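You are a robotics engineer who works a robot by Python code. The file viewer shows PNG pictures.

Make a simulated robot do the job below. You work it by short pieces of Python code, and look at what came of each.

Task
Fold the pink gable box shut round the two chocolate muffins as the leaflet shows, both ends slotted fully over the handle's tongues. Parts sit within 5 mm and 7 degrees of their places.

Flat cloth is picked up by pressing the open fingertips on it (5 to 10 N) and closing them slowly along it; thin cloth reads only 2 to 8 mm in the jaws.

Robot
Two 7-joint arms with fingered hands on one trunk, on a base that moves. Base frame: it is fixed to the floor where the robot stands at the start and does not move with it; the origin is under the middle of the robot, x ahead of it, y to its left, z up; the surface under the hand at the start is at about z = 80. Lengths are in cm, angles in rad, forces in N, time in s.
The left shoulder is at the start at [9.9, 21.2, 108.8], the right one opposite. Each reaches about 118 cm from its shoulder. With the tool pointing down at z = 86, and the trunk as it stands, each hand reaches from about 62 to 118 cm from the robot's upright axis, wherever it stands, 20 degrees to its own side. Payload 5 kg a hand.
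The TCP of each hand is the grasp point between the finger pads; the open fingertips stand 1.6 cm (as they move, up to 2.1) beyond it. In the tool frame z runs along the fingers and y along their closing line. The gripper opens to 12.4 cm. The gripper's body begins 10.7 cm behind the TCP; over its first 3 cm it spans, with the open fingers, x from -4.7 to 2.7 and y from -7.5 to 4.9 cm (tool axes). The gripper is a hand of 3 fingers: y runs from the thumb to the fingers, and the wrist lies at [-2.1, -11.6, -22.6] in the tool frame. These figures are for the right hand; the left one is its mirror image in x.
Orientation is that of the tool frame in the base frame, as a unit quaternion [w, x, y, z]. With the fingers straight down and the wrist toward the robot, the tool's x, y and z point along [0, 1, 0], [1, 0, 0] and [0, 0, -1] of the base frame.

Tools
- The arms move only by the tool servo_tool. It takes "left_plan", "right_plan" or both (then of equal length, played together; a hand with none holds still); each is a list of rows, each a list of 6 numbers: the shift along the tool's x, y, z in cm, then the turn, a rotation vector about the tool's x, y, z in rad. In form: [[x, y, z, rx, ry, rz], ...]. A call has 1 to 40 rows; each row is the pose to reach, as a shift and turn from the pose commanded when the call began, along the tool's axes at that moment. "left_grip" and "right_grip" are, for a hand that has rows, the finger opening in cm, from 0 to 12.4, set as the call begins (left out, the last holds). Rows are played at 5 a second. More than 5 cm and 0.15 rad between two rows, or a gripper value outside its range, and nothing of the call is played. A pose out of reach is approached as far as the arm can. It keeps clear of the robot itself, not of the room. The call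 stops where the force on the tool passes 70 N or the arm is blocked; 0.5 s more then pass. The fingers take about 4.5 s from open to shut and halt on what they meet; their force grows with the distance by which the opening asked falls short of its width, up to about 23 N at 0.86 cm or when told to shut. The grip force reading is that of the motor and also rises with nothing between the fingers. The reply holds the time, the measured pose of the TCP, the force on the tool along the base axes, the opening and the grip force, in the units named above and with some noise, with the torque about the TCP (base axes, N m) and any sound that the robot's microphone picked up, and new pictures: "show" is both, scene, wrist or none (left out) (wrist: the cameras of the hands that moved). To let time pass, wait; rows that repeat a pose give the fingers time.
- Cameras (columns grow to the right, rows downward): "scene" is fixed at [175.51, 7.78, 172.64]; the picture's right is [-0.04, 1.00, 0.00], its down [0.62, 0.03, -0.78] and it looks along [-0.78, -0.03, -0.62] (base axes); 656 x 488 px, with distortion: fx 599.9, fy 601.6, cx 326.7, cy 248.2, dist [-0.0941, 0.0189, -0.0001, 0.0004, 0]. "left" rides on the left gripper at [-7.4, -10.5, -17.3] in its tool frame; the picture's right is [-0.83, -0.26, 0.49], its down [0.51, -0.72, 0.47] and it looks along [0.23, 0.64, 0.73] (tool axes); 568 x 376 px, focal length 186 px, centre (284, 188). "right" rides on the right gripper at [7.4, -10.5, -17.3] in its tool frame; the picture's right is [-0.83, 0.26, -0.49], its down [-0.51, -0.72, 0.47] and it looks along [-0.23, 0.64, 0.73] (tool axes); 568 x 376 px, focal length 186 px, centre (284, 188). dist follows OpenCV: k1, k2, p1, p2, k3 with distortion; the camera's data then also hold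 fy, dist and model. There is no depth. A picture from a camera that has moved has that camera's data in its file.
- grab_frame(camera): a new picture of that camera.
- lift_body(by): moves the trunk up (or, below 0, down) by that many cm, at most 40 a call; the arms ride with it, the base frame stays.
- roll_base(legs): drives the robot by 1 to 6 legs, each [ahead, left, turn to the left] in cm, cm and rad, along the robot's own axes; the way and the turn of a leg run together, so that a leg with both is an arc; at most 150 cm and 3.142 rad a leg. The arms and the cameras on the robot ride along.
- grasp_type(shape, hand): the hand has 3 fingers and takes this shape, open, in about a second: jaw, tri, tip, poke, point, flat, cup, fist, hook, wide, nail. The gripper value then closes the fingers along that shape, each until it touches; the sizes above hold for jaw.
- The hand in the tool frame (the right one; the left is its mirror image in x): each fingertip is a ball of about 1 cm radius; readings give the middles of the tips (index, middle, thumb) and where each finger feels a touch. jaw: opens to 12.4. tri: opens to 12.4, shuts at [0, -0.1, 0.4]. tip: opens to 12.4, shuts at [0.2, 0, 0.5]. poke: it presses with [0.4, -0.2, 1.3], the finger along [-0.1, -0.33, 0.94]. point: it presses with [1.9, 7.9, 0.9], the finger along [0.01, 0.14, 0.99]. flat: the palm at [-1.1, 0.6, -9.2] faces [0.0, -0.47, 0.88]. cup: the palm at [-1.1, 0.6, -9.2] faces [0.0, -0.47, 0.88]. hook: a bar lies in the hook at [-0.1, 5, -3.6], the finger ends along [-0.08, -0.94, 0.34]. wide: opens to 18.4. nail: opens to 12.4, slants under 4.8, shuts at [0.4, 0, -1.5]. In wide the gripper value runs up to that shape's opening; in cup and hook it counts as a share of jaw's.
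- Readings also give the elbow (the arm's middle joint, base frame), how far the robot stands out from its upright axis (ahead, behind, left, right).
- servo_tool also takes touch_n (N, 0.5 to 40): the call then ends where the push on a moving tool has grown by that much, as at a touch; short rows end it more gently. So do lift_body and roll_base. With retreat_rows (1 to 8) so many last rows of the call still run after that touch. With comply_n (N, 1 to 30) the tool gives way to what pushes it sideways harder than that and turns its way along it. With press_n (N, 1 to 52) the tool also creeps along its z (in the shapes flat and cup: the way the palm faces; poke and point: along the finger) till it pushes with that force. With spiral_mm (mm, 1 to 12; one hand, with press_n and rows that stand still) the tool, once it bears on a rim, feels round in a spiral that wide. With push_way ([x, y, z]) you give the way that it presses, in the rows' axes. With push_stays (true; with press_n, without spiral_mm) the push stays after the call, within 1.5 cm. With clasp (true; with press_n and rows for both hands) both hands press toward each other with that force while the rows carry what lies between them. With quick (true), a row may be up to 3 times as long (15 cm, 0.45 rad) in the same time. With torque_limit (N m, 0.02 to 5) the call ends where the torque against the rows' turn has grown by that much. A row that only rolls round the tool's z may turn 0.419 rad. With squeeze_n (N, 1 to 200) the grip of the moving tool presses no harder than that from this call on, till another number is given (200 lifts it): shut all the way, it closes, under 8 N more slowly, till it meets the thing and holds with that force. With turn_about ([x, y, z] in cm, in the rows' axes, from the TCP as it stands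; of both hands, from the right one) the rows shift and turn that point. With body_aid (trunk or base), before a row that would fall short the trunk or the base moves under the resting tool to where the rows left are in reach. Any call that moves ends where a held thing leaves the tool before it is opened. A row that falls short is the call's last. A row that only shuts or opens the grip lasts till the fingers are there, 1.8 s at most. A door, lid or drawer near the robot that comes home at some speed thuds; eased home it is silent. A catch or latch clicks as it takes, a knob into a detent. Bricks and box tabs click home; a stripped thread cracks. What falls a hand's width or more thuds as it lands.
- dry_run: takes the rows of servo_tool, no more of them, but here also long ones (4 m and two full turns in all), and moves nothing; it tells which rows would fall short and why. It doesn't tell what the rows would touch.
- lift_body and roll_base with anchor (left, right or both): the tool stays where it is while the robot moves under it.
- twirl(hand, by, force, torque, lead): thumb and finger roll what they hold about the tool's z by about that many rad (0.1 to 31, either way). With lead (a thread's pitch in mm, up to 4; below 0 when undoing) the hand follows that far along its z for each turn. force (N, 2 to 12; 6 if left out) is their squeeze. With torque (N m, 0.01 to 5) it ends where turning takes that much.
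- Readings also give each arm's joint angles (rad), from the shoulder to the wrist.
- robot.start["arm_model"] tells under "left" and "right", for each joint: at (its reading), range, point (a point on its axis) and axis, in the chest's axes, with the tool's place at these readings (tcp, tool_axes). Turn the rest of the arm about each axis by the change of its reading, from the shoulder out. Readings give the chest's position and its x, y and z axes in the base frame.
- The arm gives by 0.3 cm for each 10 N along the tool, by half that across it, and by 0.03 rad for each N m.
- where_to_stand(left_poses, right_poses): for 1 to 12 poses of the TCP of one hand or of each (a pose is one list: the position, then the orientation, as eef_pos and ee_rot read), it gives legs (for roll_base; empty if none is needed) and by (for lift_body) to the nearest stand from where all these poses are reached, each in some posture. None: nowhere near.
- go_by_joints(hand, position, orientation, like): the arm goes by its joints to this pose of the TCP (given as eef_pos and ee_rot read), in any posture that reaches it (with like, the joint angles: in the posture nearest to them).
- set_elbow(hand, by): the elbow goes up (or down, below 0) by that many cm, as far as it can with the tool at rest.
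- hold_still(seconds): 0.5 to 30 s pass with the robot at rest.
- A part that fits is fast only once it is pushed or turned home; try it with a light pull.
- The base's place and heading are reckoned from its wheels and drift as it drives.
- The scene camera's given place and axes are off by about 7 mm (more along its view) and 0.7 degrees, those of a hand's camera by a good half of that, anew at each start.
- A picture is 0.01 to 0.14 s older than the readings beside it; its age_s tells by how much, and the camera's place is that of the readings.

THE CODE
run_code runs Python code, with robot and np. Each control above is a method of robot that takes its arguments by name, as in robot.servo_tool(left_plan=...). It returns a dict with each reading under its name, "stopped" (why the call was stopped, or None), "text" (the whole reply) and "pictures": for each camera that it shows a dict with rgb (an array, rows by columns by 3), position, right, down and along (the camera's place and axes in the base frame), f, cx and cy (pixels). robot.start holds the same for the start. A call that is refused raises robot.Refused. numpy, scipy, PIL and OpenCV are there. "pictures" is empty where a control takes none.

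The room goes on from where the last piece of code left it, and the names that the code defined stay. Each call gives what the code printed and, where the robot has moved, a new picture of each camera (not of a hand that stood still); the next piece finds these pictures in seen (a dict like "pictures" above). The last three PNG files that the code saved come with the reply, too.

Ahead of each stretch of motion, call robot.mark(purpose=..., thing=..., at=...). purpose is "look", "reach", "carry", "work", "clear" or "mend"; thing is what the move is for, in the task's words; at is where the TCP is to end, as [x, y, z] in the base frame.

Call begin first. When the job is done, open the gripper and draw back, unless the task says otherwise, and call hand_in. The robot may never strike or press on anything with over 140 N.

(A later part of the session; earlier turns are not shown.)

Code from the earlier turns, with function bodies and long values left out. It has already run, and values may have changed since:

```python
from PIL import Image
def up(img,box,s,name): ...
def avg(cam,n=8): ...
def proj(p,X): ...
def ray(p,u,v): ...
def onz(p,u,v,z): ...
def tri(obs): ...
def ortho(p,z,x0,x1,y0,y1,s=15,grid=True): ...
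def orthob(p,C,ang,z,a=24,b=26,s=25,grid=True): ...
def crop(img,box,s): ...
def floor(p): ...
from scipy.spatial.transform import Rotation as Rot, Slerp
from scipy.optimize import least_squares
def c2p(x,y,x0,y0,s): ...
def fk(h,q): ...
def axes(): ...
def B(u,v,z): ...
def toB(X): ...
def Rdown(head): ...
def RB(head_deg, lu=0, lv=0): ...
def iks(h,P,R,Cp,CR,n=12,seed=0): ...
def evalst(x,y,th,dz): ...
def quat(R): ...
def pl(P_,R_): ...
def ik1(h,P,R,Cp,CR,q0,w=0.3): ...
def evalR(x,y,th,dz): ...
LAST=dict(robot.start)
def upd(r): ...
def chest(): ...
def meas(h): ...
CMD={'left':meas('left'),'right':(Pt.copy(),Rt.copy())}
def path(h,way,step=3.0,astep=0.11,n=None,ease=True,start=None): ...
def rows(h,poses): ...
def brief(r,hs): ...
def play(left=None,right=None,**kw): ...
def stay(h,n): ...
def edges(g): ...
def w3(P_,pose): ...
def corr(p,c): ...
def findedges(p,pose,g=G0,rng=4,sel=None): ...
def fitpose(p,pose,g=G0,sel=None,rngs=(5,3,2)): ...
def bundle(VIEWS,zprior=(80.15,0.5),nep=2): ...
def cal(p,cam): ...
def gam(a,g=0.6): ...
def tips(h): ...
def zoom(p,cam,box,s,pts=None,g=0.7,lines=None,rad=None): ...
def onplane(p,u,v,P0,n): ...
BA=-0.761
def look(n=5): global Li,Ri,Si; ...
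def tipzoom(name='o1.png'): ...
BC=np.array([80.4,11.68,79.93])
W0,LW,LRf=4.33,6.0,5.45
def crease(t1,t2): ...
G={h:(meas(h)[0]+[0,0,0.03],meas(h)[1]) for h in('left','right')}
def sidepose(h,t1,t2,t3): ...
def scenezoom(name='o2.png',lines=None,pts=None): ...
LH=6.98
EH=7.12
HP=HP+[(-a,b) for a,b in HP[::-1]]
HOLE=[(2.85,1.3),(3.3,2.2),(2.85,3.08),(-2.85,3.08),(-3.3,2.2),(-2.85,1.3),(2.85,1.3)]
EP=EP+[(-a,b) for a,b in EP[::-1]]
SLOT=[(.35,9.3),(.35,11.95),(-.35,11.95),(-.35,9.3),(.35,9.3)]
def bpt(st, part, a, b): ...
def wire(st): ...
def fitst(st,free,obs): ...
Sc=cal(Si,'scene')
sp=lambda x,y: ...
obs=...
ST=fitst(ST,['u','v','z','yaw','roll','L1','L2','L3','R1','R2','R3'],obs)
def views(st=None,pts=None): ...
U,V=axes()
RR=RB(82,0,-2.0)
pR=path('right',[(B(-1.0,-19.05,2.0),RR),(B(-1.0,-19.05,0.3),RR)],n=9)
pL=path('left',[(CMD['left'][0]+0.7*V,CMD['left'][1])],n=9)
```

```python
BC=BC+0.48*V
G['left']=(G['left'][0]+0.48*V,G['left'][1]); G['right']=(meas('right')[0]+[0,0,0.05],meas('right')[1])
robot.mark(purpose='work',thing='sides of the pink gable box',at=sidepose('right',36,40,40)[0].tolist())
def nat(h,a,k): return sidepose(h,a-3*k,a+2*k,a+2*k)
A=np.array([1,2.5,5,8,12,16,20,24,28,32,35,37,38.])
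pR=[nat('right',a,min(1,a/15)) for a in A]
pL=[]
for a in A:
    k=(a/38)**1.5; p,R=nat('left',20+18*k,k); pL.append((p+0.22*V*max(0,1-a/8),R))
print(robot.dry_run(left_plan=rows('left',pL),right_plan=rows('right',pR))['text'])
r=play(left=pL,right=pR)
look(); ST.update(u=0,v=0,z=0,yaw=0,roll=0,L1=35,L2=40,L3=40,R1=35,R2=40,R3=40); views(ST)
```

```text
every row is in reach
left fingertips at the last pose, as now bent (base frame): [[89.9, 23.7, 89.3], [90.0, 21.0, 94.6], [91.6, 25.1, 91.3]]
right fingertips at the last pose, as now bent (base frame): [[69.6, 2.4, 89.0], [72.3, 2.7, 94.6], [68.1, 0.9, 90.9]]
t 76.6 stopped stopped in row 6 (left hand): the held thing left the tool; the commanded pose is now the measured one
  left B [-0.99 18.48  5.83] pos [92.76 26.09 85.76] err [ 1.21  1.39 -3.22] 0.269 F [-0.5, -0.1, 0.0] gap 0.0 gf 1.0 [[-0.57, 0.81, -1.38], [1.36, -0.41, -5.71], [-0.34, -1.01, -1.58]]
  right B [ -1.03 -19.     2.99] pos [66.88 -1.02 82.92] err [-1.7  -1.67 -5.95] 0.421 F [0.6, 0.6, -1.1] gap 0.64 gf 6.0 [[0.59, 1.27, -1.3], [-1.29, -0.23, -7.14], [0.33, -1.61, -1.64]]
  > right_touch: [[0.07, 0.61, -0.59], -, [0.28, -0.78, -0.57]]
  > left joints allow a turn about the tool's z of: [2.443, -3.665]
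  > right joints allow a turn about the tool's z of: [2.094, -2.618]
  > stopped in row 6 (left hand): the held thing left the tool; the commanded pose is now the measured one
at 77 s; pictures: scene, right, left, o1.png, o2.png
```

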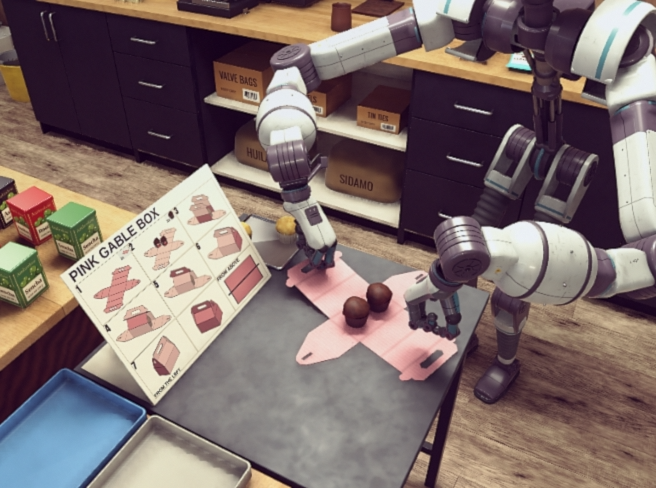

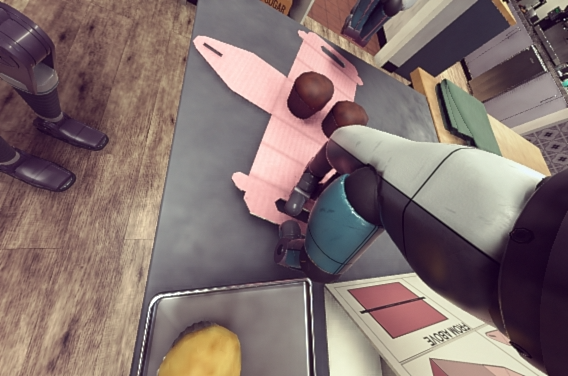

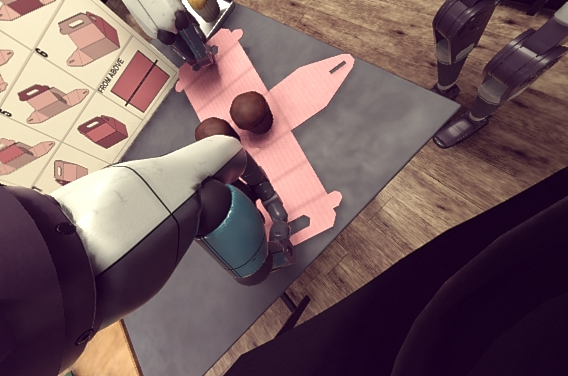

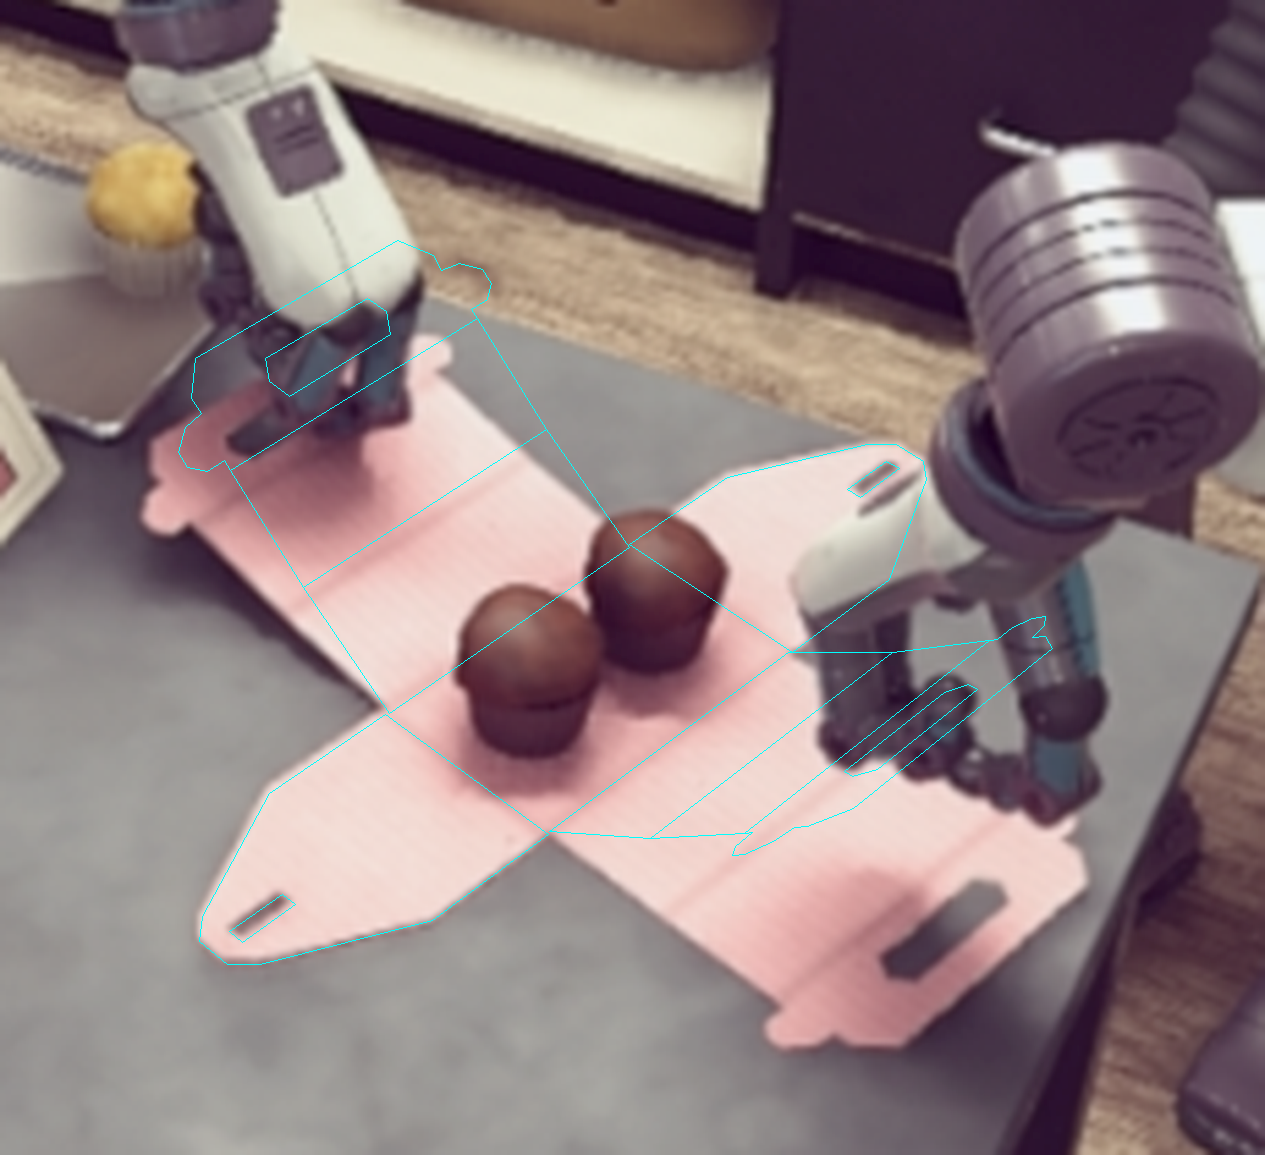

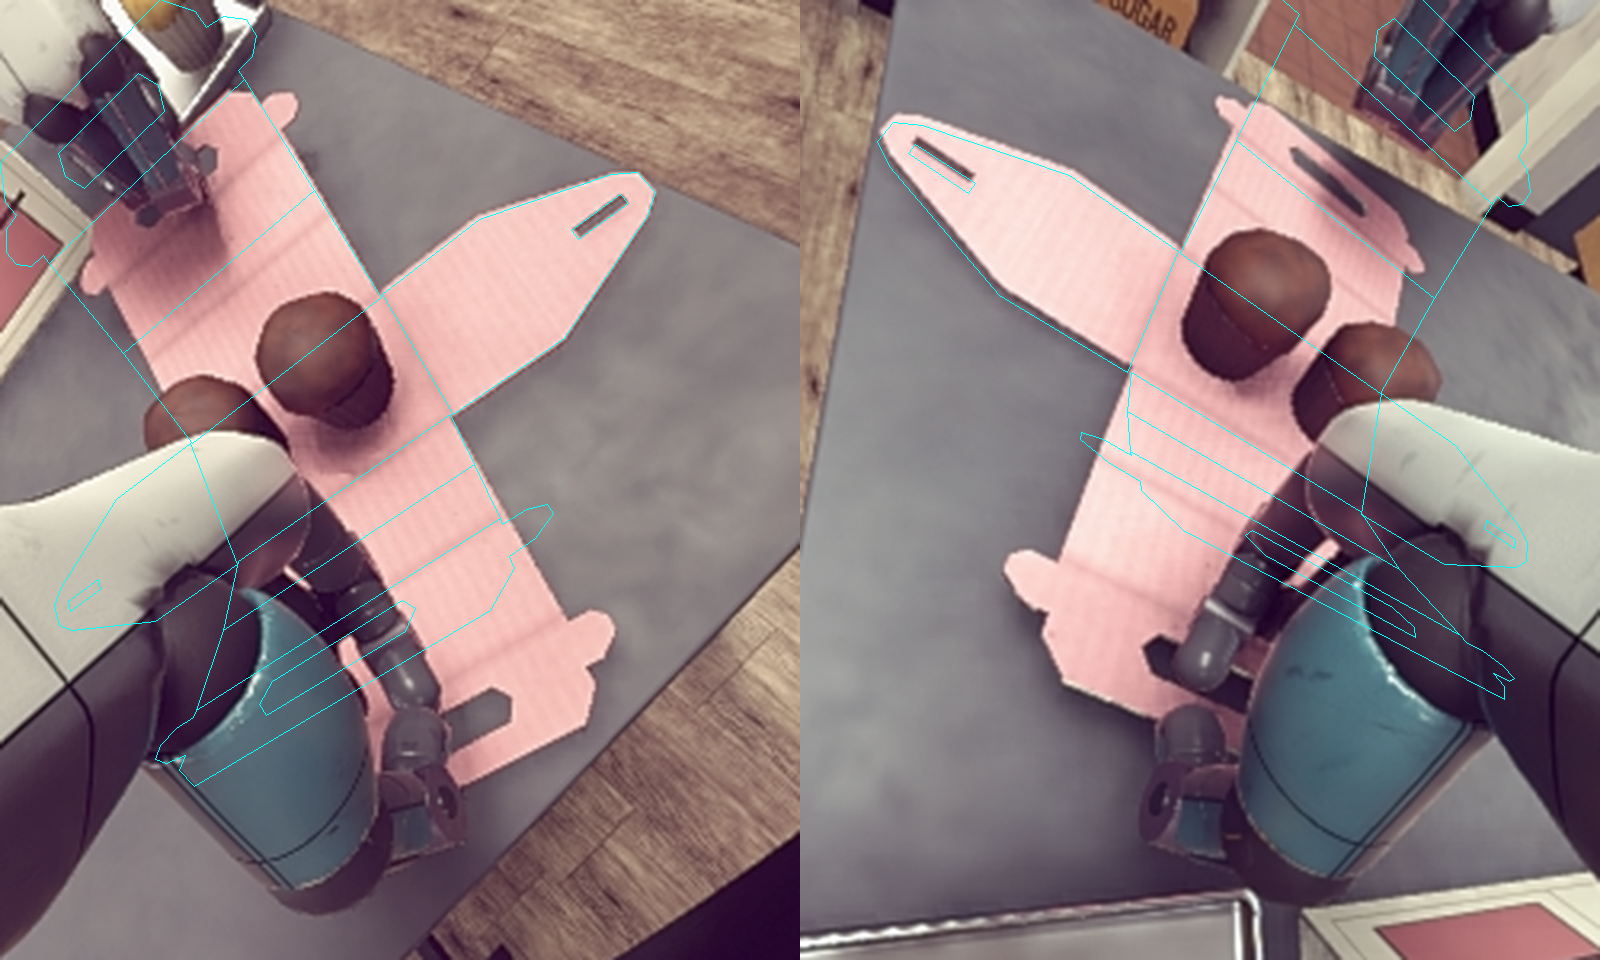

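```python
a=orthob(cal(Li,'left'),B(-6,12,0),BA,79.93,22,18,20); b=orthob(cal(Ri,'right'),B(-6,-20,0),BA,79.93,22,18,20)
Image.fromarray(np.hstack([a,b])).save('o1.png')
def Rh(head,lean,roll=0):
    # heading of the hand in the box frame, lean back toward the wrist, roll about the heading
    R=Rdown(BA+np.radians(head)); return Rot.from_rotvec(R[:,1]*np.radians(roll)).as_matrix()@R@Rot.from_rotvec([-np.radians(lean),0,0]).as_matrix()
print(np.round(Rh(-90,30)-RB(-90,0,30),3))
cp,cr=chest(); q=np.array(LAST['left_joint angles'])
for k,(P_,R_) in dict(via=(B(-24,0,12),Rh(-35,10)),prop=(B(-17,-5,-3),Rh(-35,12)),prop2=(B(-19,-9,-3),Rh(-15,12)),edge=(B(-5,24,3),Rh(-90,92)),edge2=(B(-5,24,3),Rh(-70,92)),mid=(B(0,14,11),Rh(-90,60))).items():
    e,m,q,el=ik1('left',P_,R_,cp,cr,q); print(k,round(e,2),round(m,2),np.round(q,1),np.round(toB(el)))
```

```text
[[-0.  0.  0.]
 [ 0. -0.  0.]
 [-0. -0.  0.]]
via 2.54 0.0 [ 1.1  0.9 -1.1  2.5  0.5 -1.2  0.8] [-43.  53.  24.]
prop 0.0 0.29 [ 0.8  0.7 -1.   2.2  0.2 -1.   0.6] [-49.  45.  11.]
prop2 0.0 0.27 [ 0.5  0.3 -0.8  2.2 -0.2 -1.3  0.6] [-59.  30.   1.]
edge 0.01 0.11 [ 1.   0.6 -0.8  0.8  0.   1.9  1.2] [-41.  42.  14.]
edge2 0.0 0.46 [ 0.7  0.7 -0.5  1.1  0.   1.5  1. ] [-50.  45.  11.]
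mid 0.0 0.74 [ 1.3  0.9 -1.1  1.3 -0.2  1.3  1.3] [-39.  51.  25.]
at 77 s; pictures: o1.png
```

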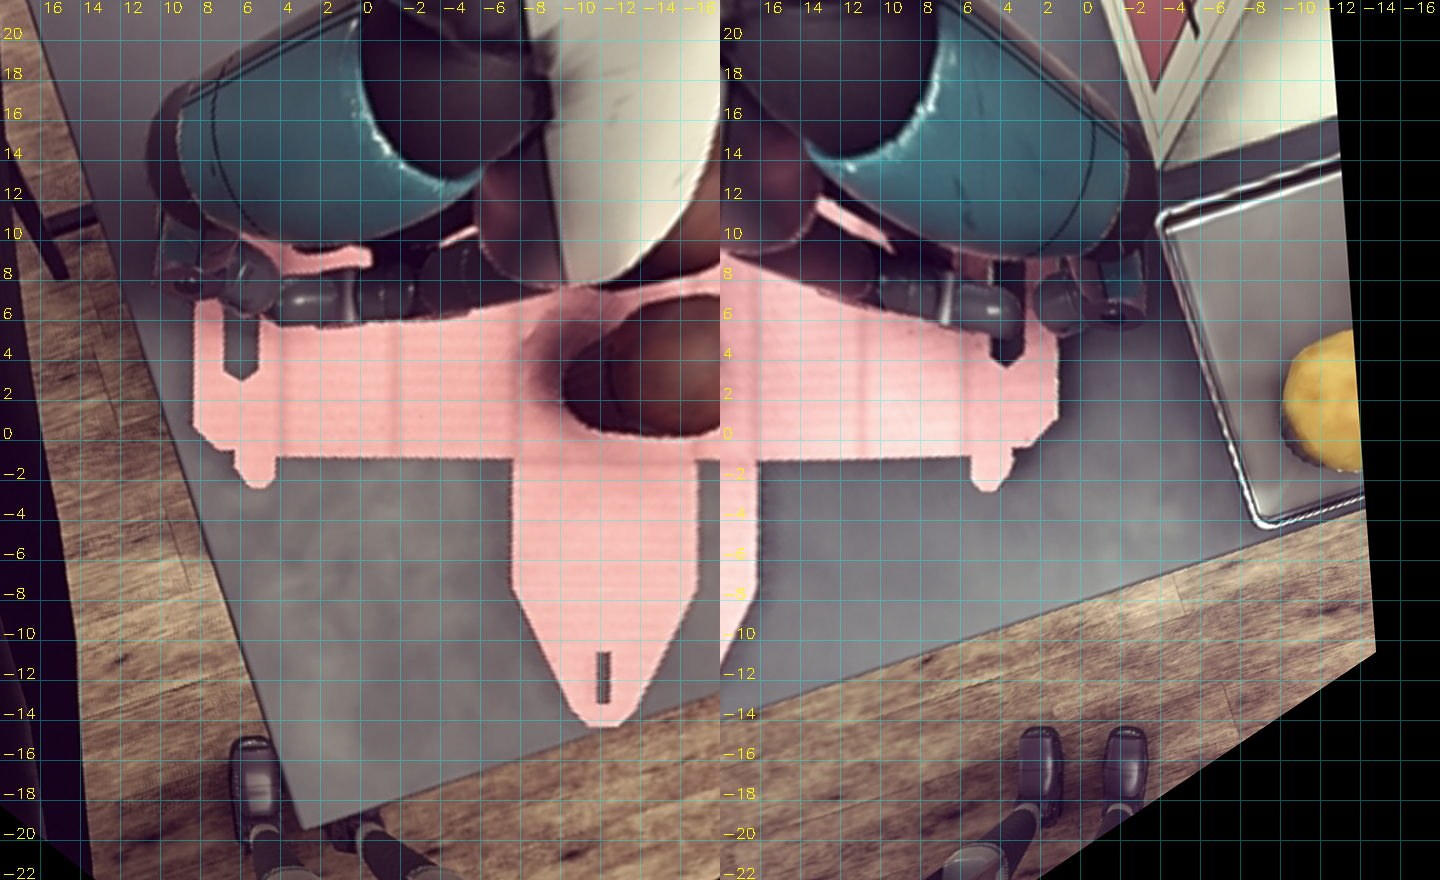

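```python
robot.mark(purpose='mend',thing='right side of the pink gable box',at=B(-16,-6,-4).tolist())
p,R=sidepose('right',11,17,19); print(toB(p),toB(CMD['right'][0]),np.degrees(Rot.from_matrix(R.T@CMD['right'][1]).magnitude()))
pR=path('right',[(p+4.8*V,R)],n=12)
pL=path('left',[(B(-5,16,9),Rh(-75,-8)),(B(-14,9,8),Rh(-50,14))],n=12)
print(robot.dry_run(left_plan=rows('left',pL),right_plan=rows('right',pR))['text'])
r=play(left=pL,right=pR)
if not r['stopped']:
    r=upd(robot.grasp_type(shape='flat',hand='left')); brief(r,['left','right'])
look(3); ST.update(u=0,v=4.8,z=0,yaw=0,roll=0,L1=0,L2=0,L3=0,R1=11,R2=17,R3=19); views(ST)
```

```text
[ -0.95093158 -19.09537642   3.46523847] [ -1.03196035 -19.00067649   2.99      ] 3.1276746615474056
every row is in reach
left fingertips at the last pose, as now bent (base frame): [[76.3, 27.7, 89.5], [78.3, 29.8, 93.4], [76.7, 29.4, 89.2]]
right fingertips at the last pose, as now bent (base frame): [[71.0, 3.8, 84.3], [72.2, 2.7, 90.3], [69.1, 1.9, 85.3]]
t 79.5 stopped None
  left B [-13.75   8.98   8.04] pos [76.97 28.01 87.97] err [ 0.17 -0.19  0.04] 0.005 F [0.0, 0.0, -0.3] gap 0.0 gf 2.5 [[-0.57, 0.66, -1.55], [1.24, -0.44, -6.34], [-0.24, -1.02, -1.67]]
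  right B [ -0.97 -14.37   3.39] pos [70.12  2.29 83.32] err [-0.06 -0.04 -0.08] 0.002 F [-0.4, -0.5, -0.7] gap 0.64 gf 6.3 [[0.59, 1.27, -1.3], [-1.29, -0.23, -7.14], [0.33, -1.61, -1.64]]
  > right_touch: [[0.04, 0.55, -0.62], -, [-0.12, -0.86, -0.63]]
  > left joints allow a turn about the tool's z of: [3.491, -2.269]
  > right joints allow a turn about the tool's z of: [1.92, -2.618]
t 80.4 stopped None
  left B [-13.71   9.     8.02] pos [77.01 28.   87.95] err [ 0.21 -0.2   0.02] 0.005 F [-0.1, -0.6, 0.3] gap 11.91 gf 0.1 [[-1.41, 11.23, -2.21], [1.52, 12.7, -1.96], [-5.79, 6.67, -5.69]]
  right B [ -0.93 -14.38   3.37] pos [70.14  2.26 83.3 ] err [-0.04 -0.07 -0.1 ] 0.002 F [-0.3, 0.3, -0.2] gap 0.64 gf 5.4 [[0.59, 1.27, -1.3], [-1.29, -0.23, -7.14], [0.33, -1.61, -1.64]]
  > right_touch: [[-0.01, 0.69, -0.68], -, [0.02, -0.79, -0.68]]
at 80 s; pictures: scene, right, left, o1.png, o2.png
```

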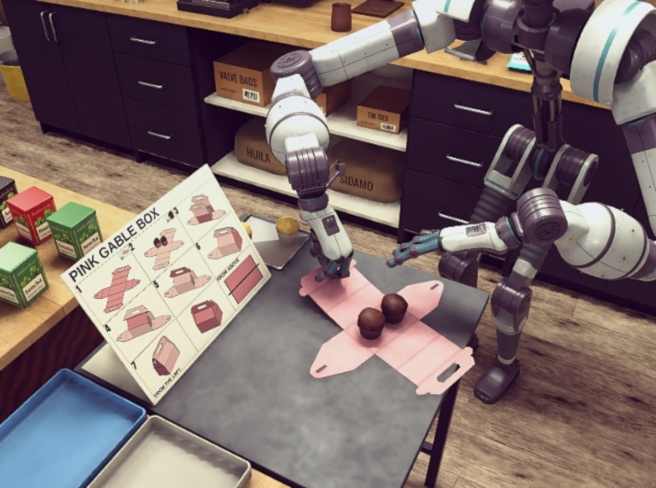

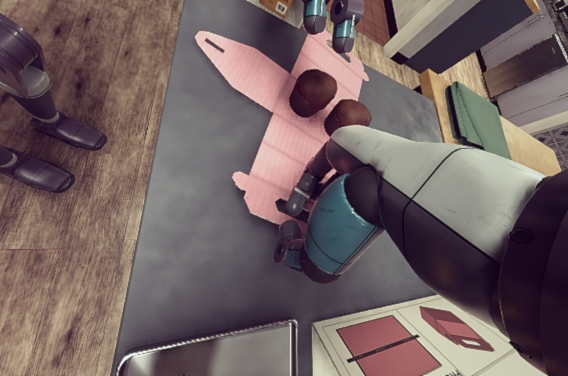

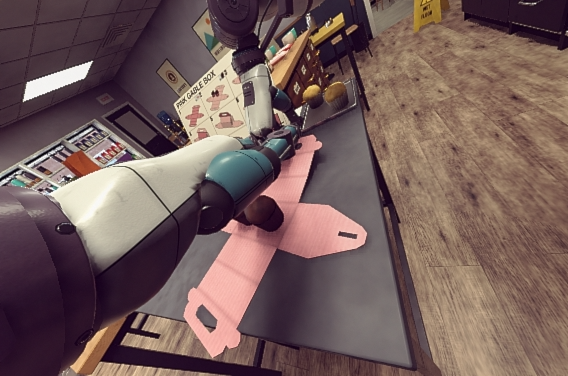

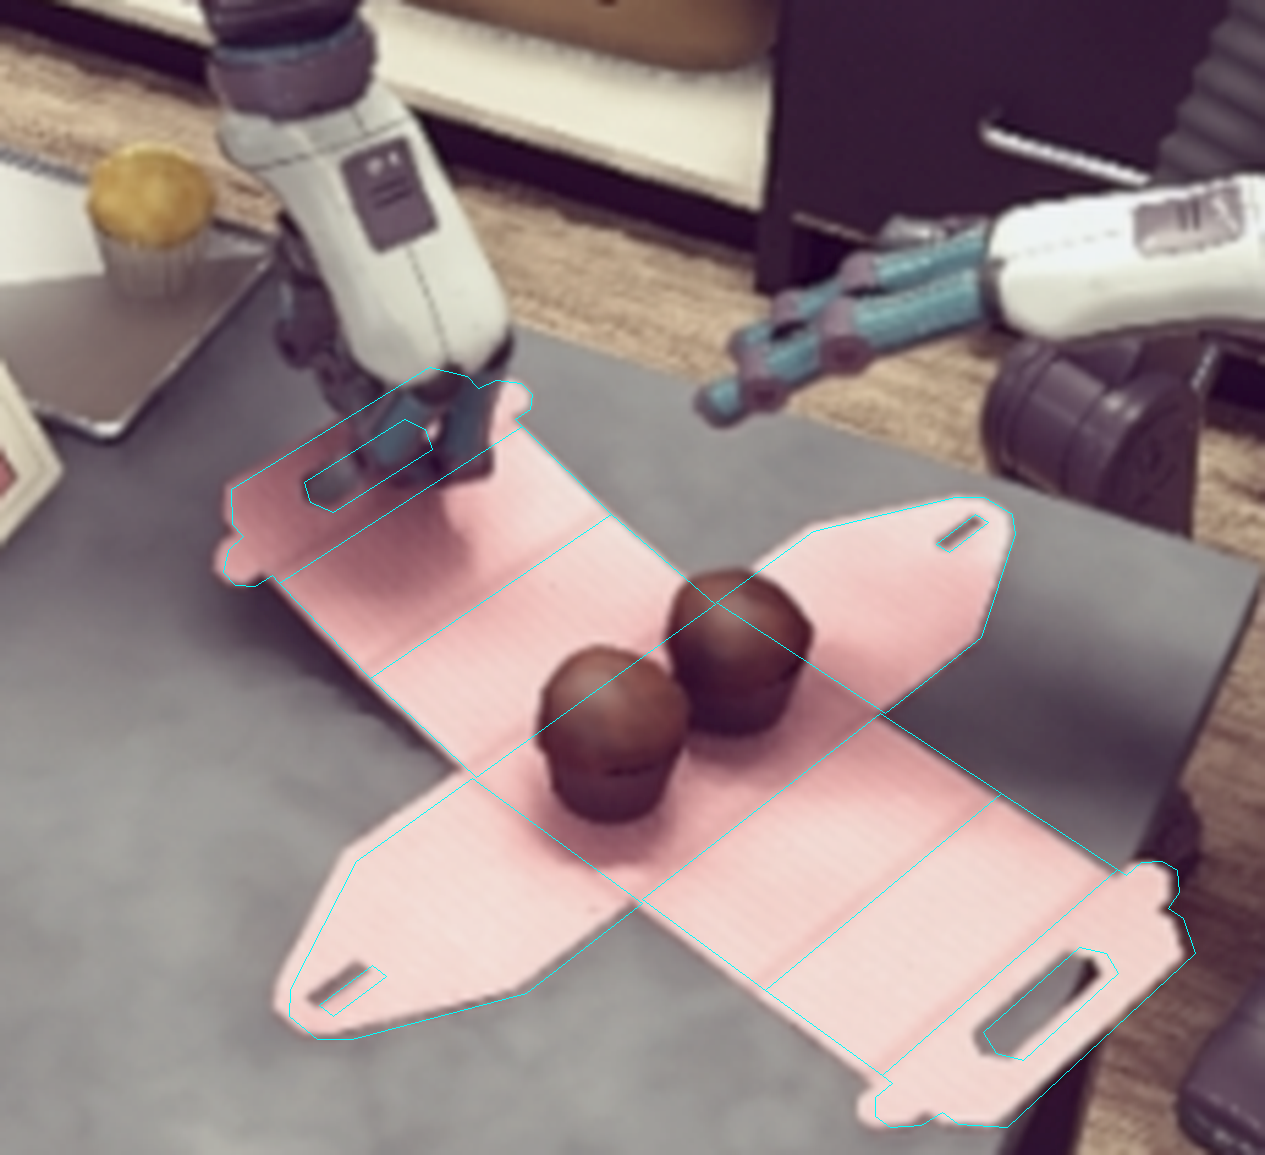

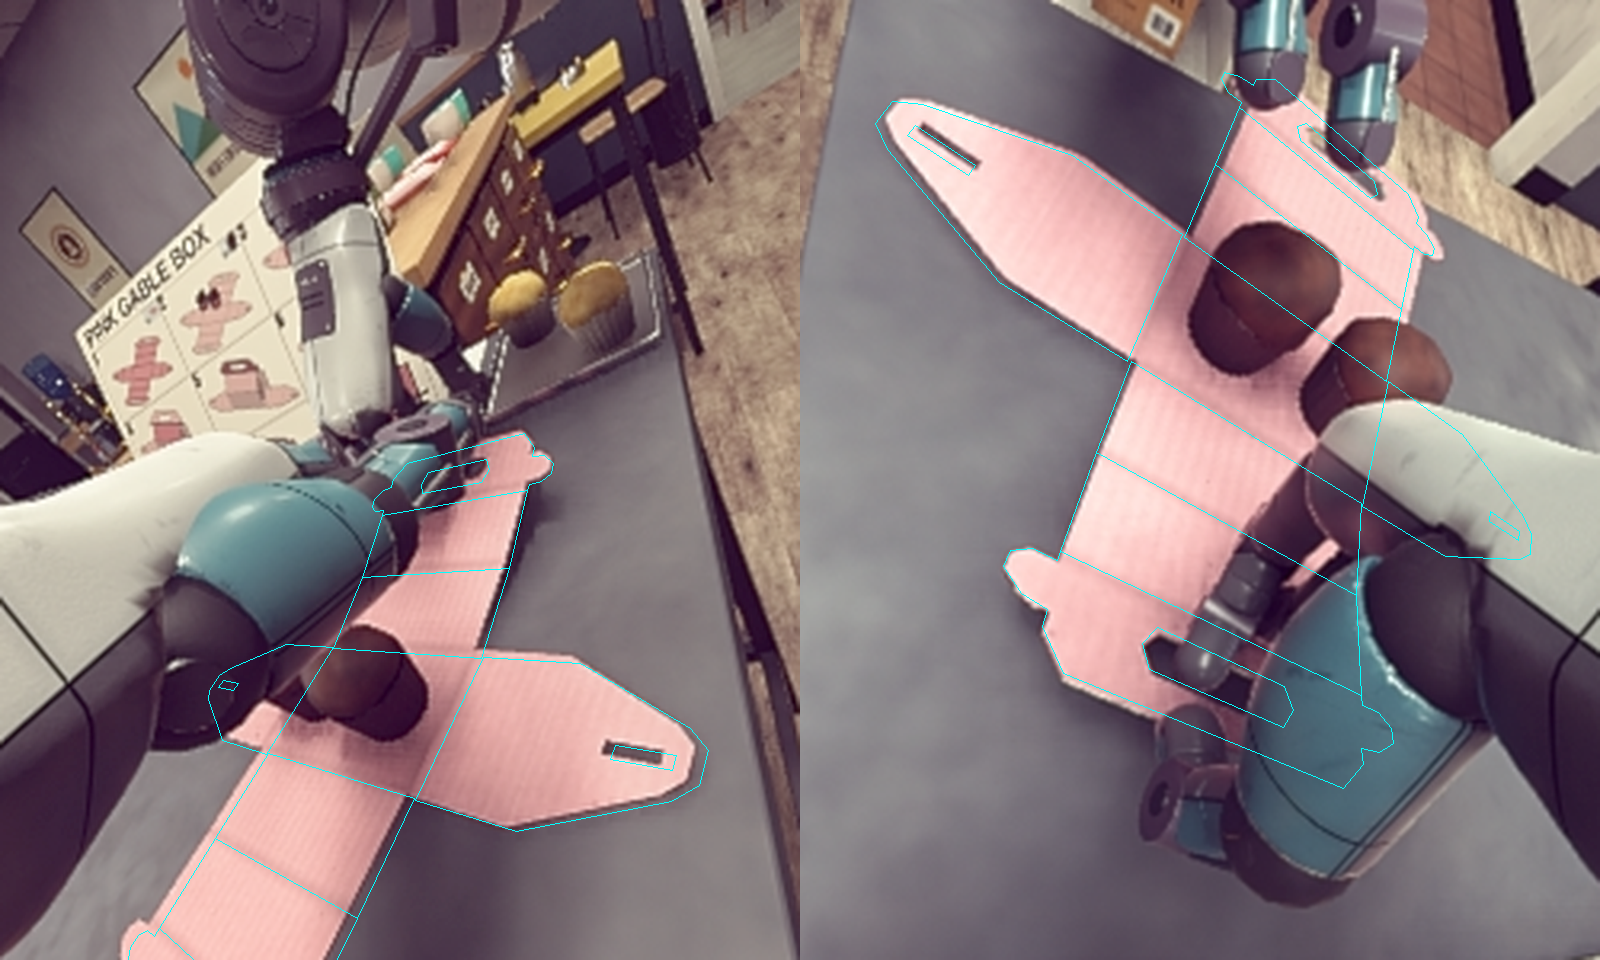

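```python
p,R=meas('left'); Sc=cal(Si,'scene')
for q,xx in (((720,403),1.52),((768,388),1.7),((843,343),1.9),((990,290),2.3)): print(np.round(R.T@(onplane(Sc,*sp(*q),p+R[:,0]*xx,R[:,0])-p),1))
MIDL=np.array([1.52,12.7,-1.96])
def at(P_,R_,t): return (P_-R_@t,R_)
def tpath(h,t,way,**kw):
    p0,R0_=CMD[h]; return [at(p,R,t) for p,R in path(h,way,start=(p0+R0_@t,R0_),**kw)]
Rq=Rh(-12,18)
pL=tpath('left',MIDL,[(B(-11.5,-8,7),Rh(-25,17)),(B(-11,-12.6,1.8),Rq),(B(-9.2,-13.1,1.35),Rq),(B(-5.5,-13.9,1.35),Rq),(B(-5.4,-13.9,1.6),Rq)],step=2.2,astep=0.08)
print(len(pL),robot.dry_run(left_plan=rows('left',pL))['text'])
```

```text
[ 1.5 12.2 -1.5]
[ 1.7 10.8 -2.9]
[ 1.9  8.9 -6. ]
[  2.3   4.7 -10.3]
14 every row is in reach
left fingertips at the last pose, as now bent (base frame): [[64.1, 5.2, 81.3], [67.4, 5.5, 81.6], [57.5, 7.2, 83.2]]
at 80 s; pictures: scene
```

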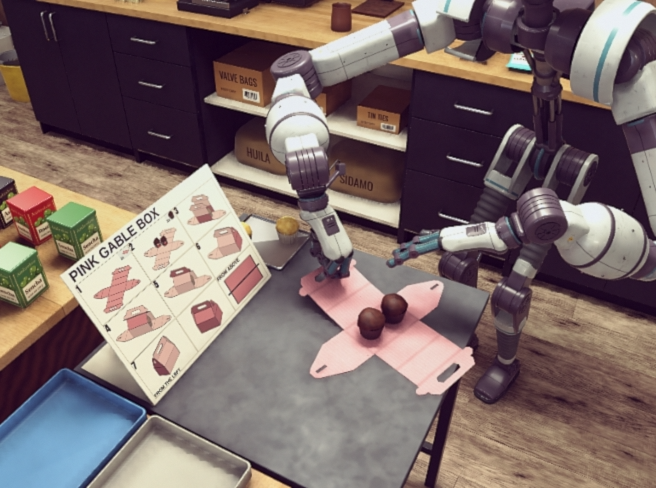

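```python
Rq=Rh(-12,22,-6)
pL=tpath('left',MIDL,[(B(-11.3,-8,7),Rh(-25,19,-3)),(B(-11,-12.6,2.2),Rq),(B(-9.5,-13.2,1.55),Rq)],step=2.4,astep=0.085)
r=play(left=pL)
look(3); ST.update(u=0.2,v=4.6)
Image.fromarray(np.hstack([zoom(Li,'left',(200,60,360,220),5,tips('left'),rad=1),zoom(Ri,'right',(150,100,310,260),5,tips('left'),rad=1)])).save('o1.png')
```

```text
t 83.1 stopped None
  left B [-20.4  -13.08  -4.91] pos [56.94 16.62 75.02] err [ 0.24 -0.27 -0.08] 0.005 F [0.7, -0.1, -0.6] gap 11.91 gf 0.0 [[-1.53, 11.83, -3.0], [1.56, 13.06, -2.4], [-5.28, 6.89, -5.81]]
  > right_touch: [[0.0, 0.64, -0.6], -, [-0.09, -0.8, -0.59]]
  > left joints allow a turn about the tool's z of: [5.585, -0.175]
at 83 s; pictures: scene, left, o1.png
```

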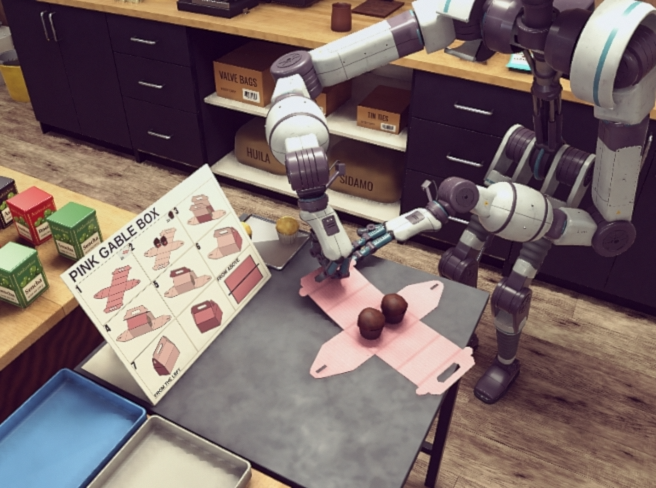

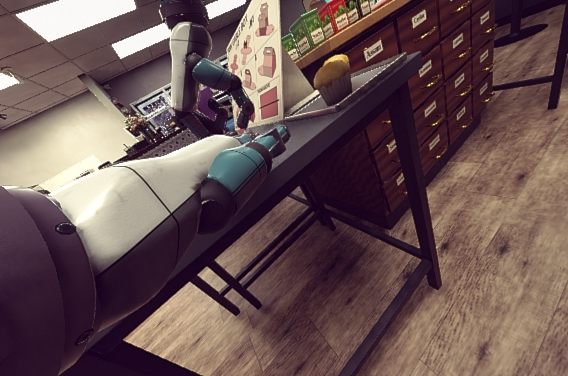

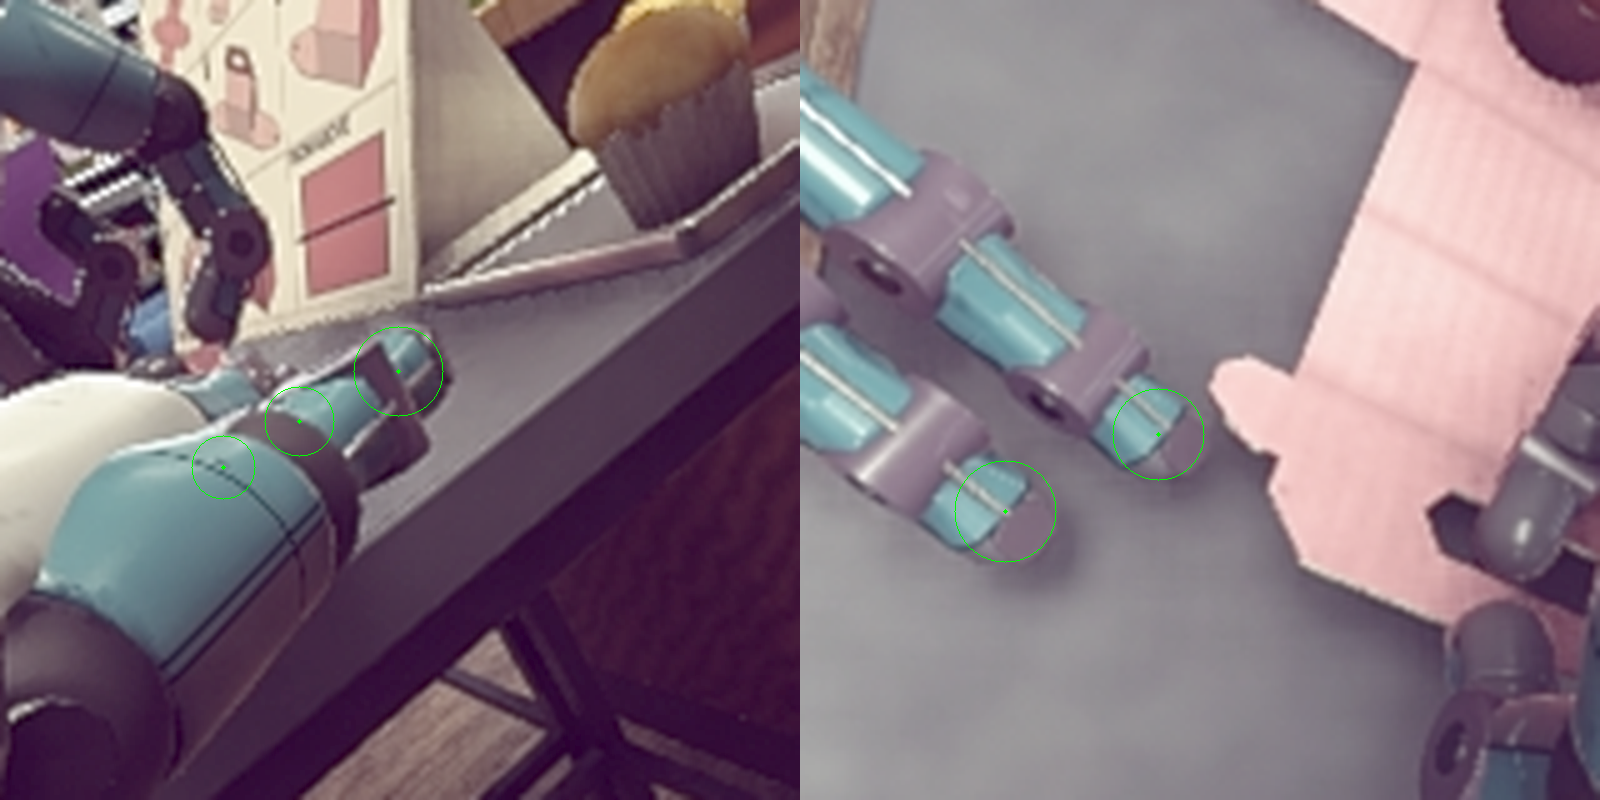

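```python
MIDL=np.array([1.56,13.06,-2.4]); print(np.round(toB(tips('left')),2))
pL=tpath('left',MIDL,[(B(-8.2,-13.3,1.6),Rq),(B(-5.6,-13.6,1.6),Rq),(B(-5.5,-13.6,1.95),Rq)],n=8)
r=play(left=pL,touch_n=3)
print(np.round(toB(tips('left')),2))
look(3)
Image.fromarray(np.hstack([zoom(Si,'scene',(280,230,380,330),8),zoom(Ri,'right',(150,100,310,260),5,tips('left'),rad=1)])).save('o1.png')
```

```text
[[-10.94 -15.93   2.43]
 [ -8.96 -13.22   2.02]
 [-17.22 -18.32   3.55]]
t 85.6 stopped None
  left B [-16.88 -13.54  -5.  ] pos [59.17 13.86 74.93] err [ 0.03 -0.07 -0.03] 0.008 F [-2.4, 0.0, -1.2] gap 11.91 gf 0.1 [[-1.53, 11.83, -3.0], [1.45, 13.1, -2.36], [-5.28, 6.89, -5.81]]
  > left_touch: [-, [2.07, 11.14, -5.4], -]
  > right_touch: [[0.1, 0.98, -0.56], -, [0.15, -0.81, -0.56]]
  > left joints allow a turn about the tool's z of: [5.585, -0.349]
[[ -7.45 -16.41   2.36]
 [ -5.44 -13.82   1.95]
 [-13.73 -18.79   3.47]]
at 86 s; pictures: scene, left, o1.png
```

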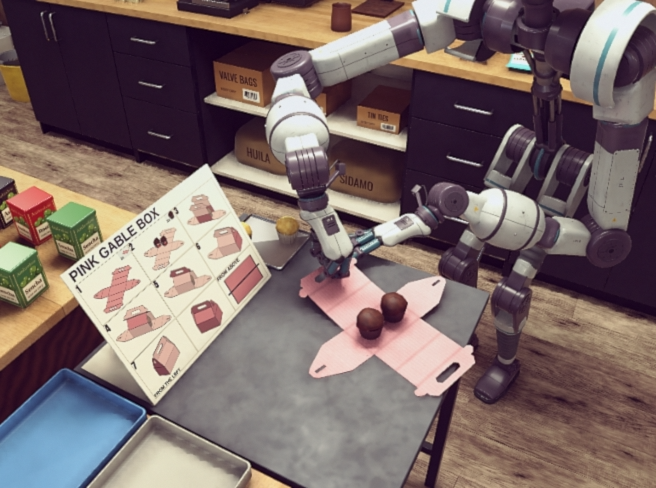

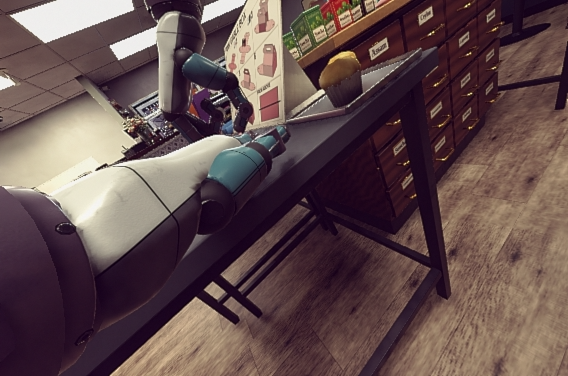

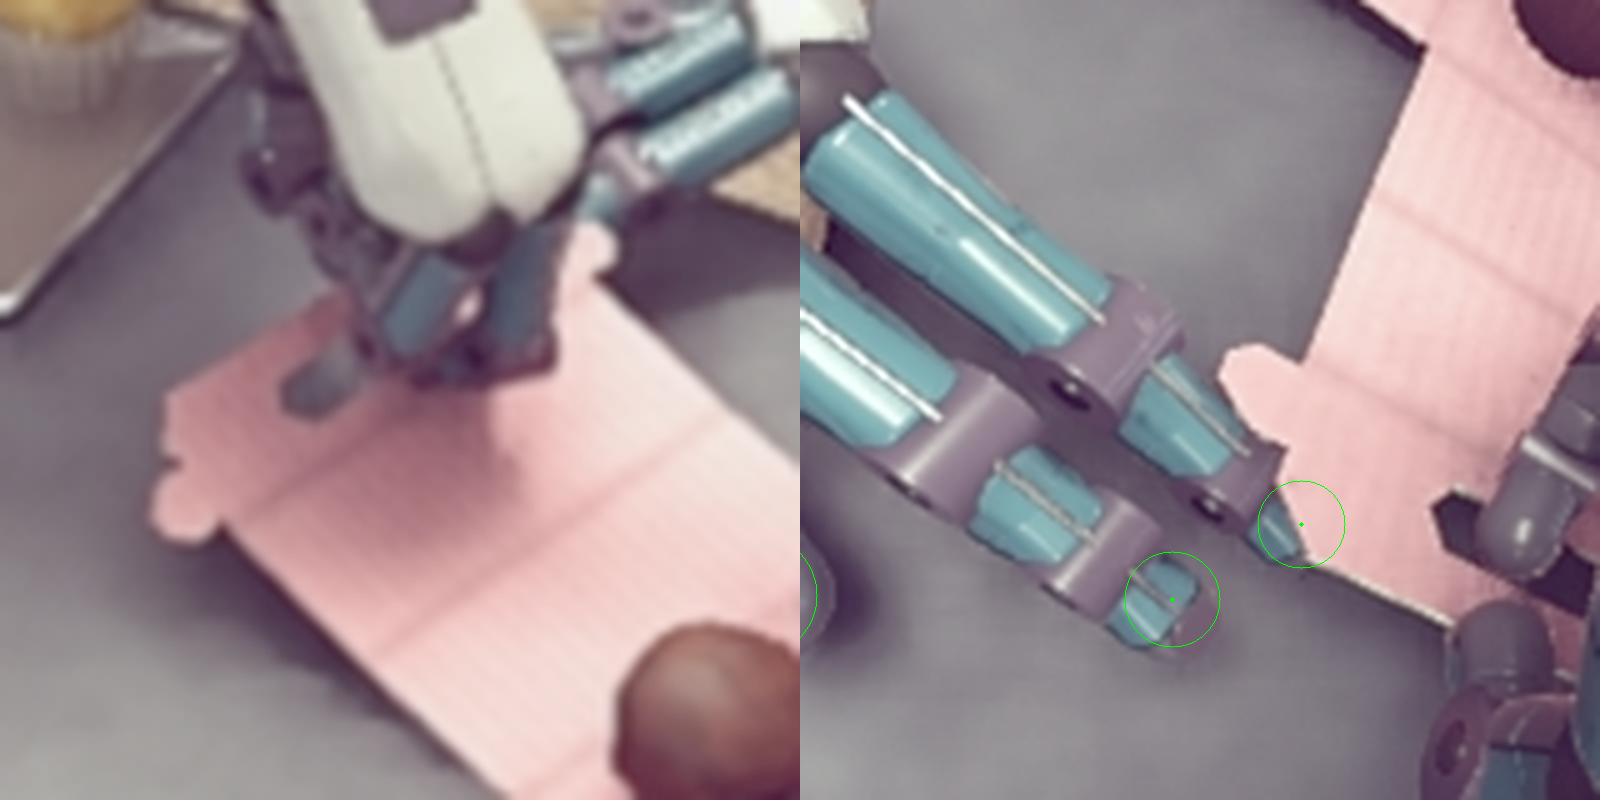

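```python
robot.mark(purpose='reach',thing='right side of the pink gable box',at=B(-0.5,-22,-3).tolist())
p,R=CMD['right']
pl_,Rl_=CMD['left']
r=play(right=[(p,R),(p,R),(p-0.5*R[:,2],R),(p-1.5*R[:,2],R)],left=[(pl_-[0,0,0.2],Rl_)]*4,right_grip=1.7)
look(3)
Image.fromarray(np.hstack([zoom(Si,'scene',(280,230,380,330),8),zoom(Ri,'right',(150,100,310,260),5,tips('left'),rad=1)])).save('o1.png')
```

```text
t 87.1 stopped None
  left B [-16.84 -13.58  -5.25] pos [59.17 13.81 74.68] err [ 0.03 -0.12 -0.08] 0.004 F [0.1, -0.1, -0.1] gap 11.91 gf 0.0 [[-1.53, 11.83, -3.0], [1.51, 13.3, -2.51], [-5.28, 6.89, -5.81]]
  right B [ -0.93 -13.81   4.94] pos [70.53  2.67 84.87] err [0.04 0.02 0.04] 0.002 F [-0.1, 0.0, 0.2] gap 1.76 gf 0.1 [[0.45, 1.88, -1.39], [-1.29, -0.39, -6.11], [0.35, -2.0, -1.56]]
  > left_touch: [-, [2.12, 11.42, -5.19], -]
  > left joints allow a turn about the tool's z of: [5.585, -0.349]
  > right joints allow a turn about the tool's z of: [1.92, -2.618]
at 87 s; pictures: scene, right, o1.png
```

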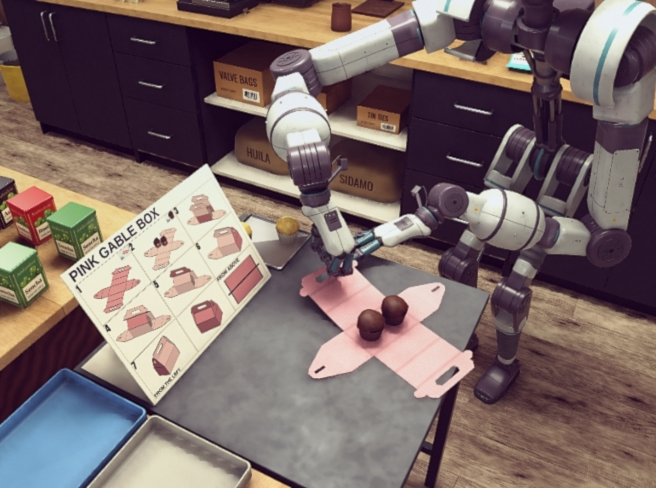

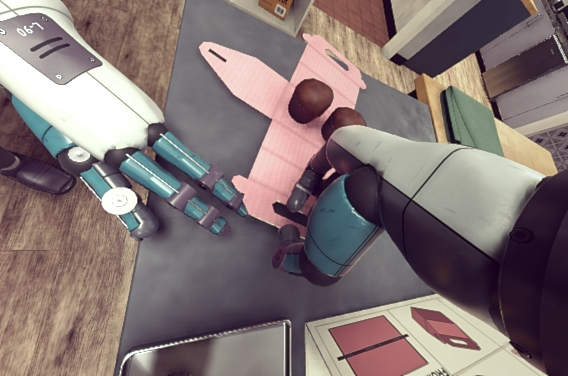

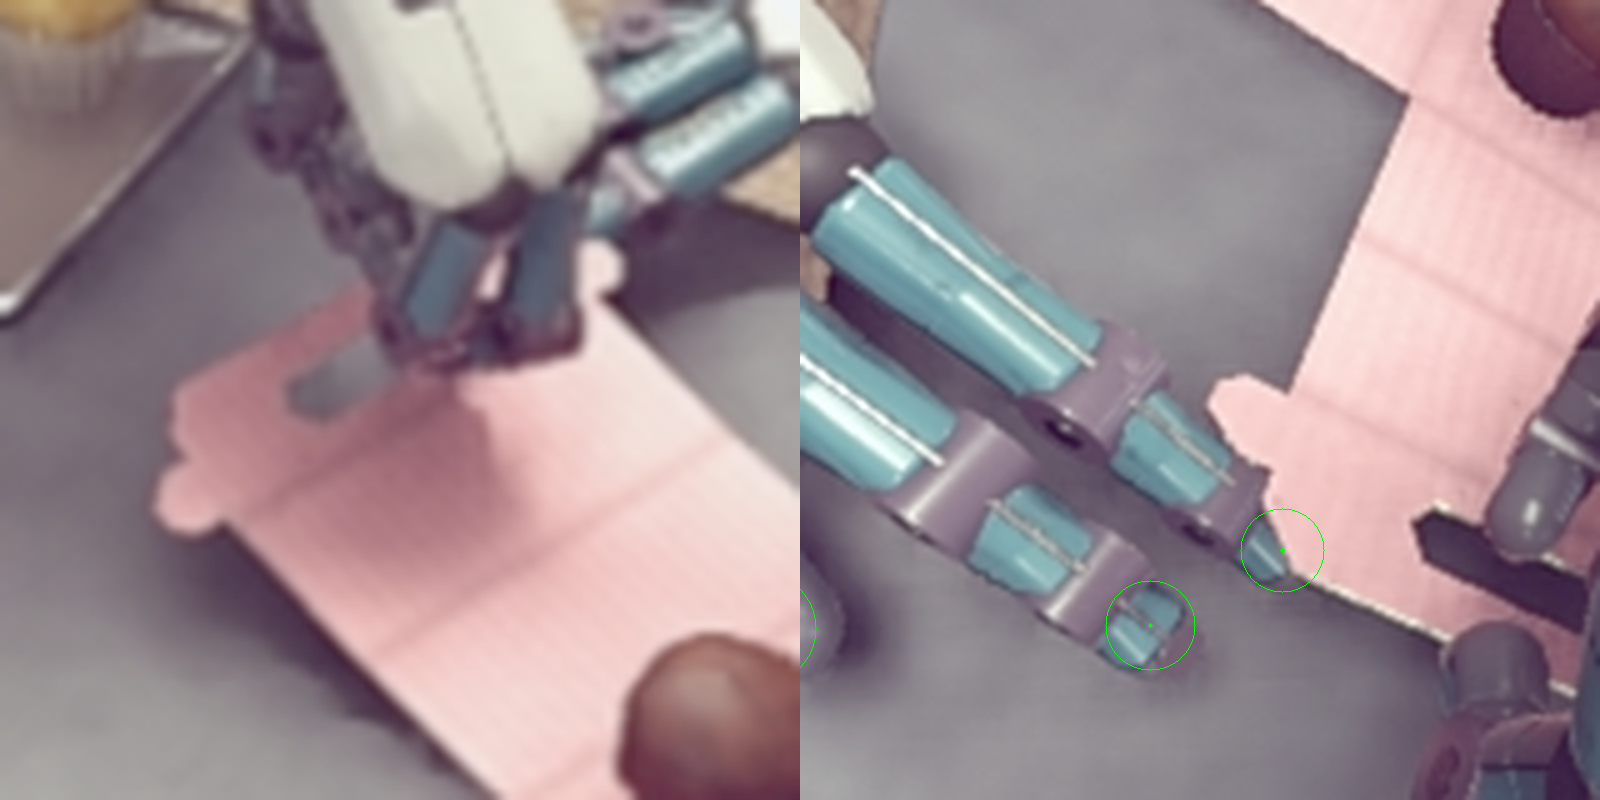

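```python
pR=path('right',[(B(-0.7,-15.5,8.5),Rh(84,-12)),(B(0,-28.5,8.5),Rh(90,4))],n=10)
pl_,Rl_=CMD['left']
pL=[(pl_,Rl_)]*3+path('left',[(pl_+0.7*V+[0,0,1.7],Rl_)],n=7)
r=play(left=pL,right=pR)
r=upd(robot.grasp_type(shape='flat',hand='right')); brief(r,['right'])
look(3); ST.update(u=0.2,v=4.6,yaw=0.6,roll=-3,z=0.25,R1=15,R2=21,R3=22,L1=3,L2=3,L3=3); views(ST)
```

```text
t 89.6 stopped None
  left B [-16.85 -13.01  -3.49] pos [59.56 14.23 76.44] err [-0.06 -0.2  -0.02] 0.004 F [-0.7, -0.7, -0.7] gap 11.91 gf 0.0 [[-1.53, 11.83, -3.0], [1.49, 13.11, -2.46], [-5.28, 6.89, -5.81]]
  right B [ -0.13 -28.44   8.42] pos [61.02 -8.48 88.35] err [-0.06  0.13 -0.08] 0.003 F [-0.3, 0.4, -0.4] gap 1.7 gf 0.1 [[0.57, 1.75, -1.44], [-1.35, -0.39, -5.73], [0.3, -1.93, -1.55]]
  > left_touch: [-, [2.26, 11.84, -5.06], -]
  > left joints allow a turn about the tool's z of: [5.585, -0.349]
  > right joints allow a turn about the tool's z of: [3.491, -2.269]
t 90.5 stopped None
  right B [ -0.14 -28.42   8.43] pos [61.03 -8.45 88.36] err [-0.05  0.16 -0.07] 0.006 F [0.1, 0.2, 0.0] gap 11.92 gf 0.1 [[1.33, 11.19, -2.25], [-1.49, 12.8, -2.0], [5.82, 6.53, -5.85]]
  > left_touch: [-, [2.26, 11.61, -4.62], -]
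at 91 s; pictures: scene, right, left, o1.png, o2.png
```

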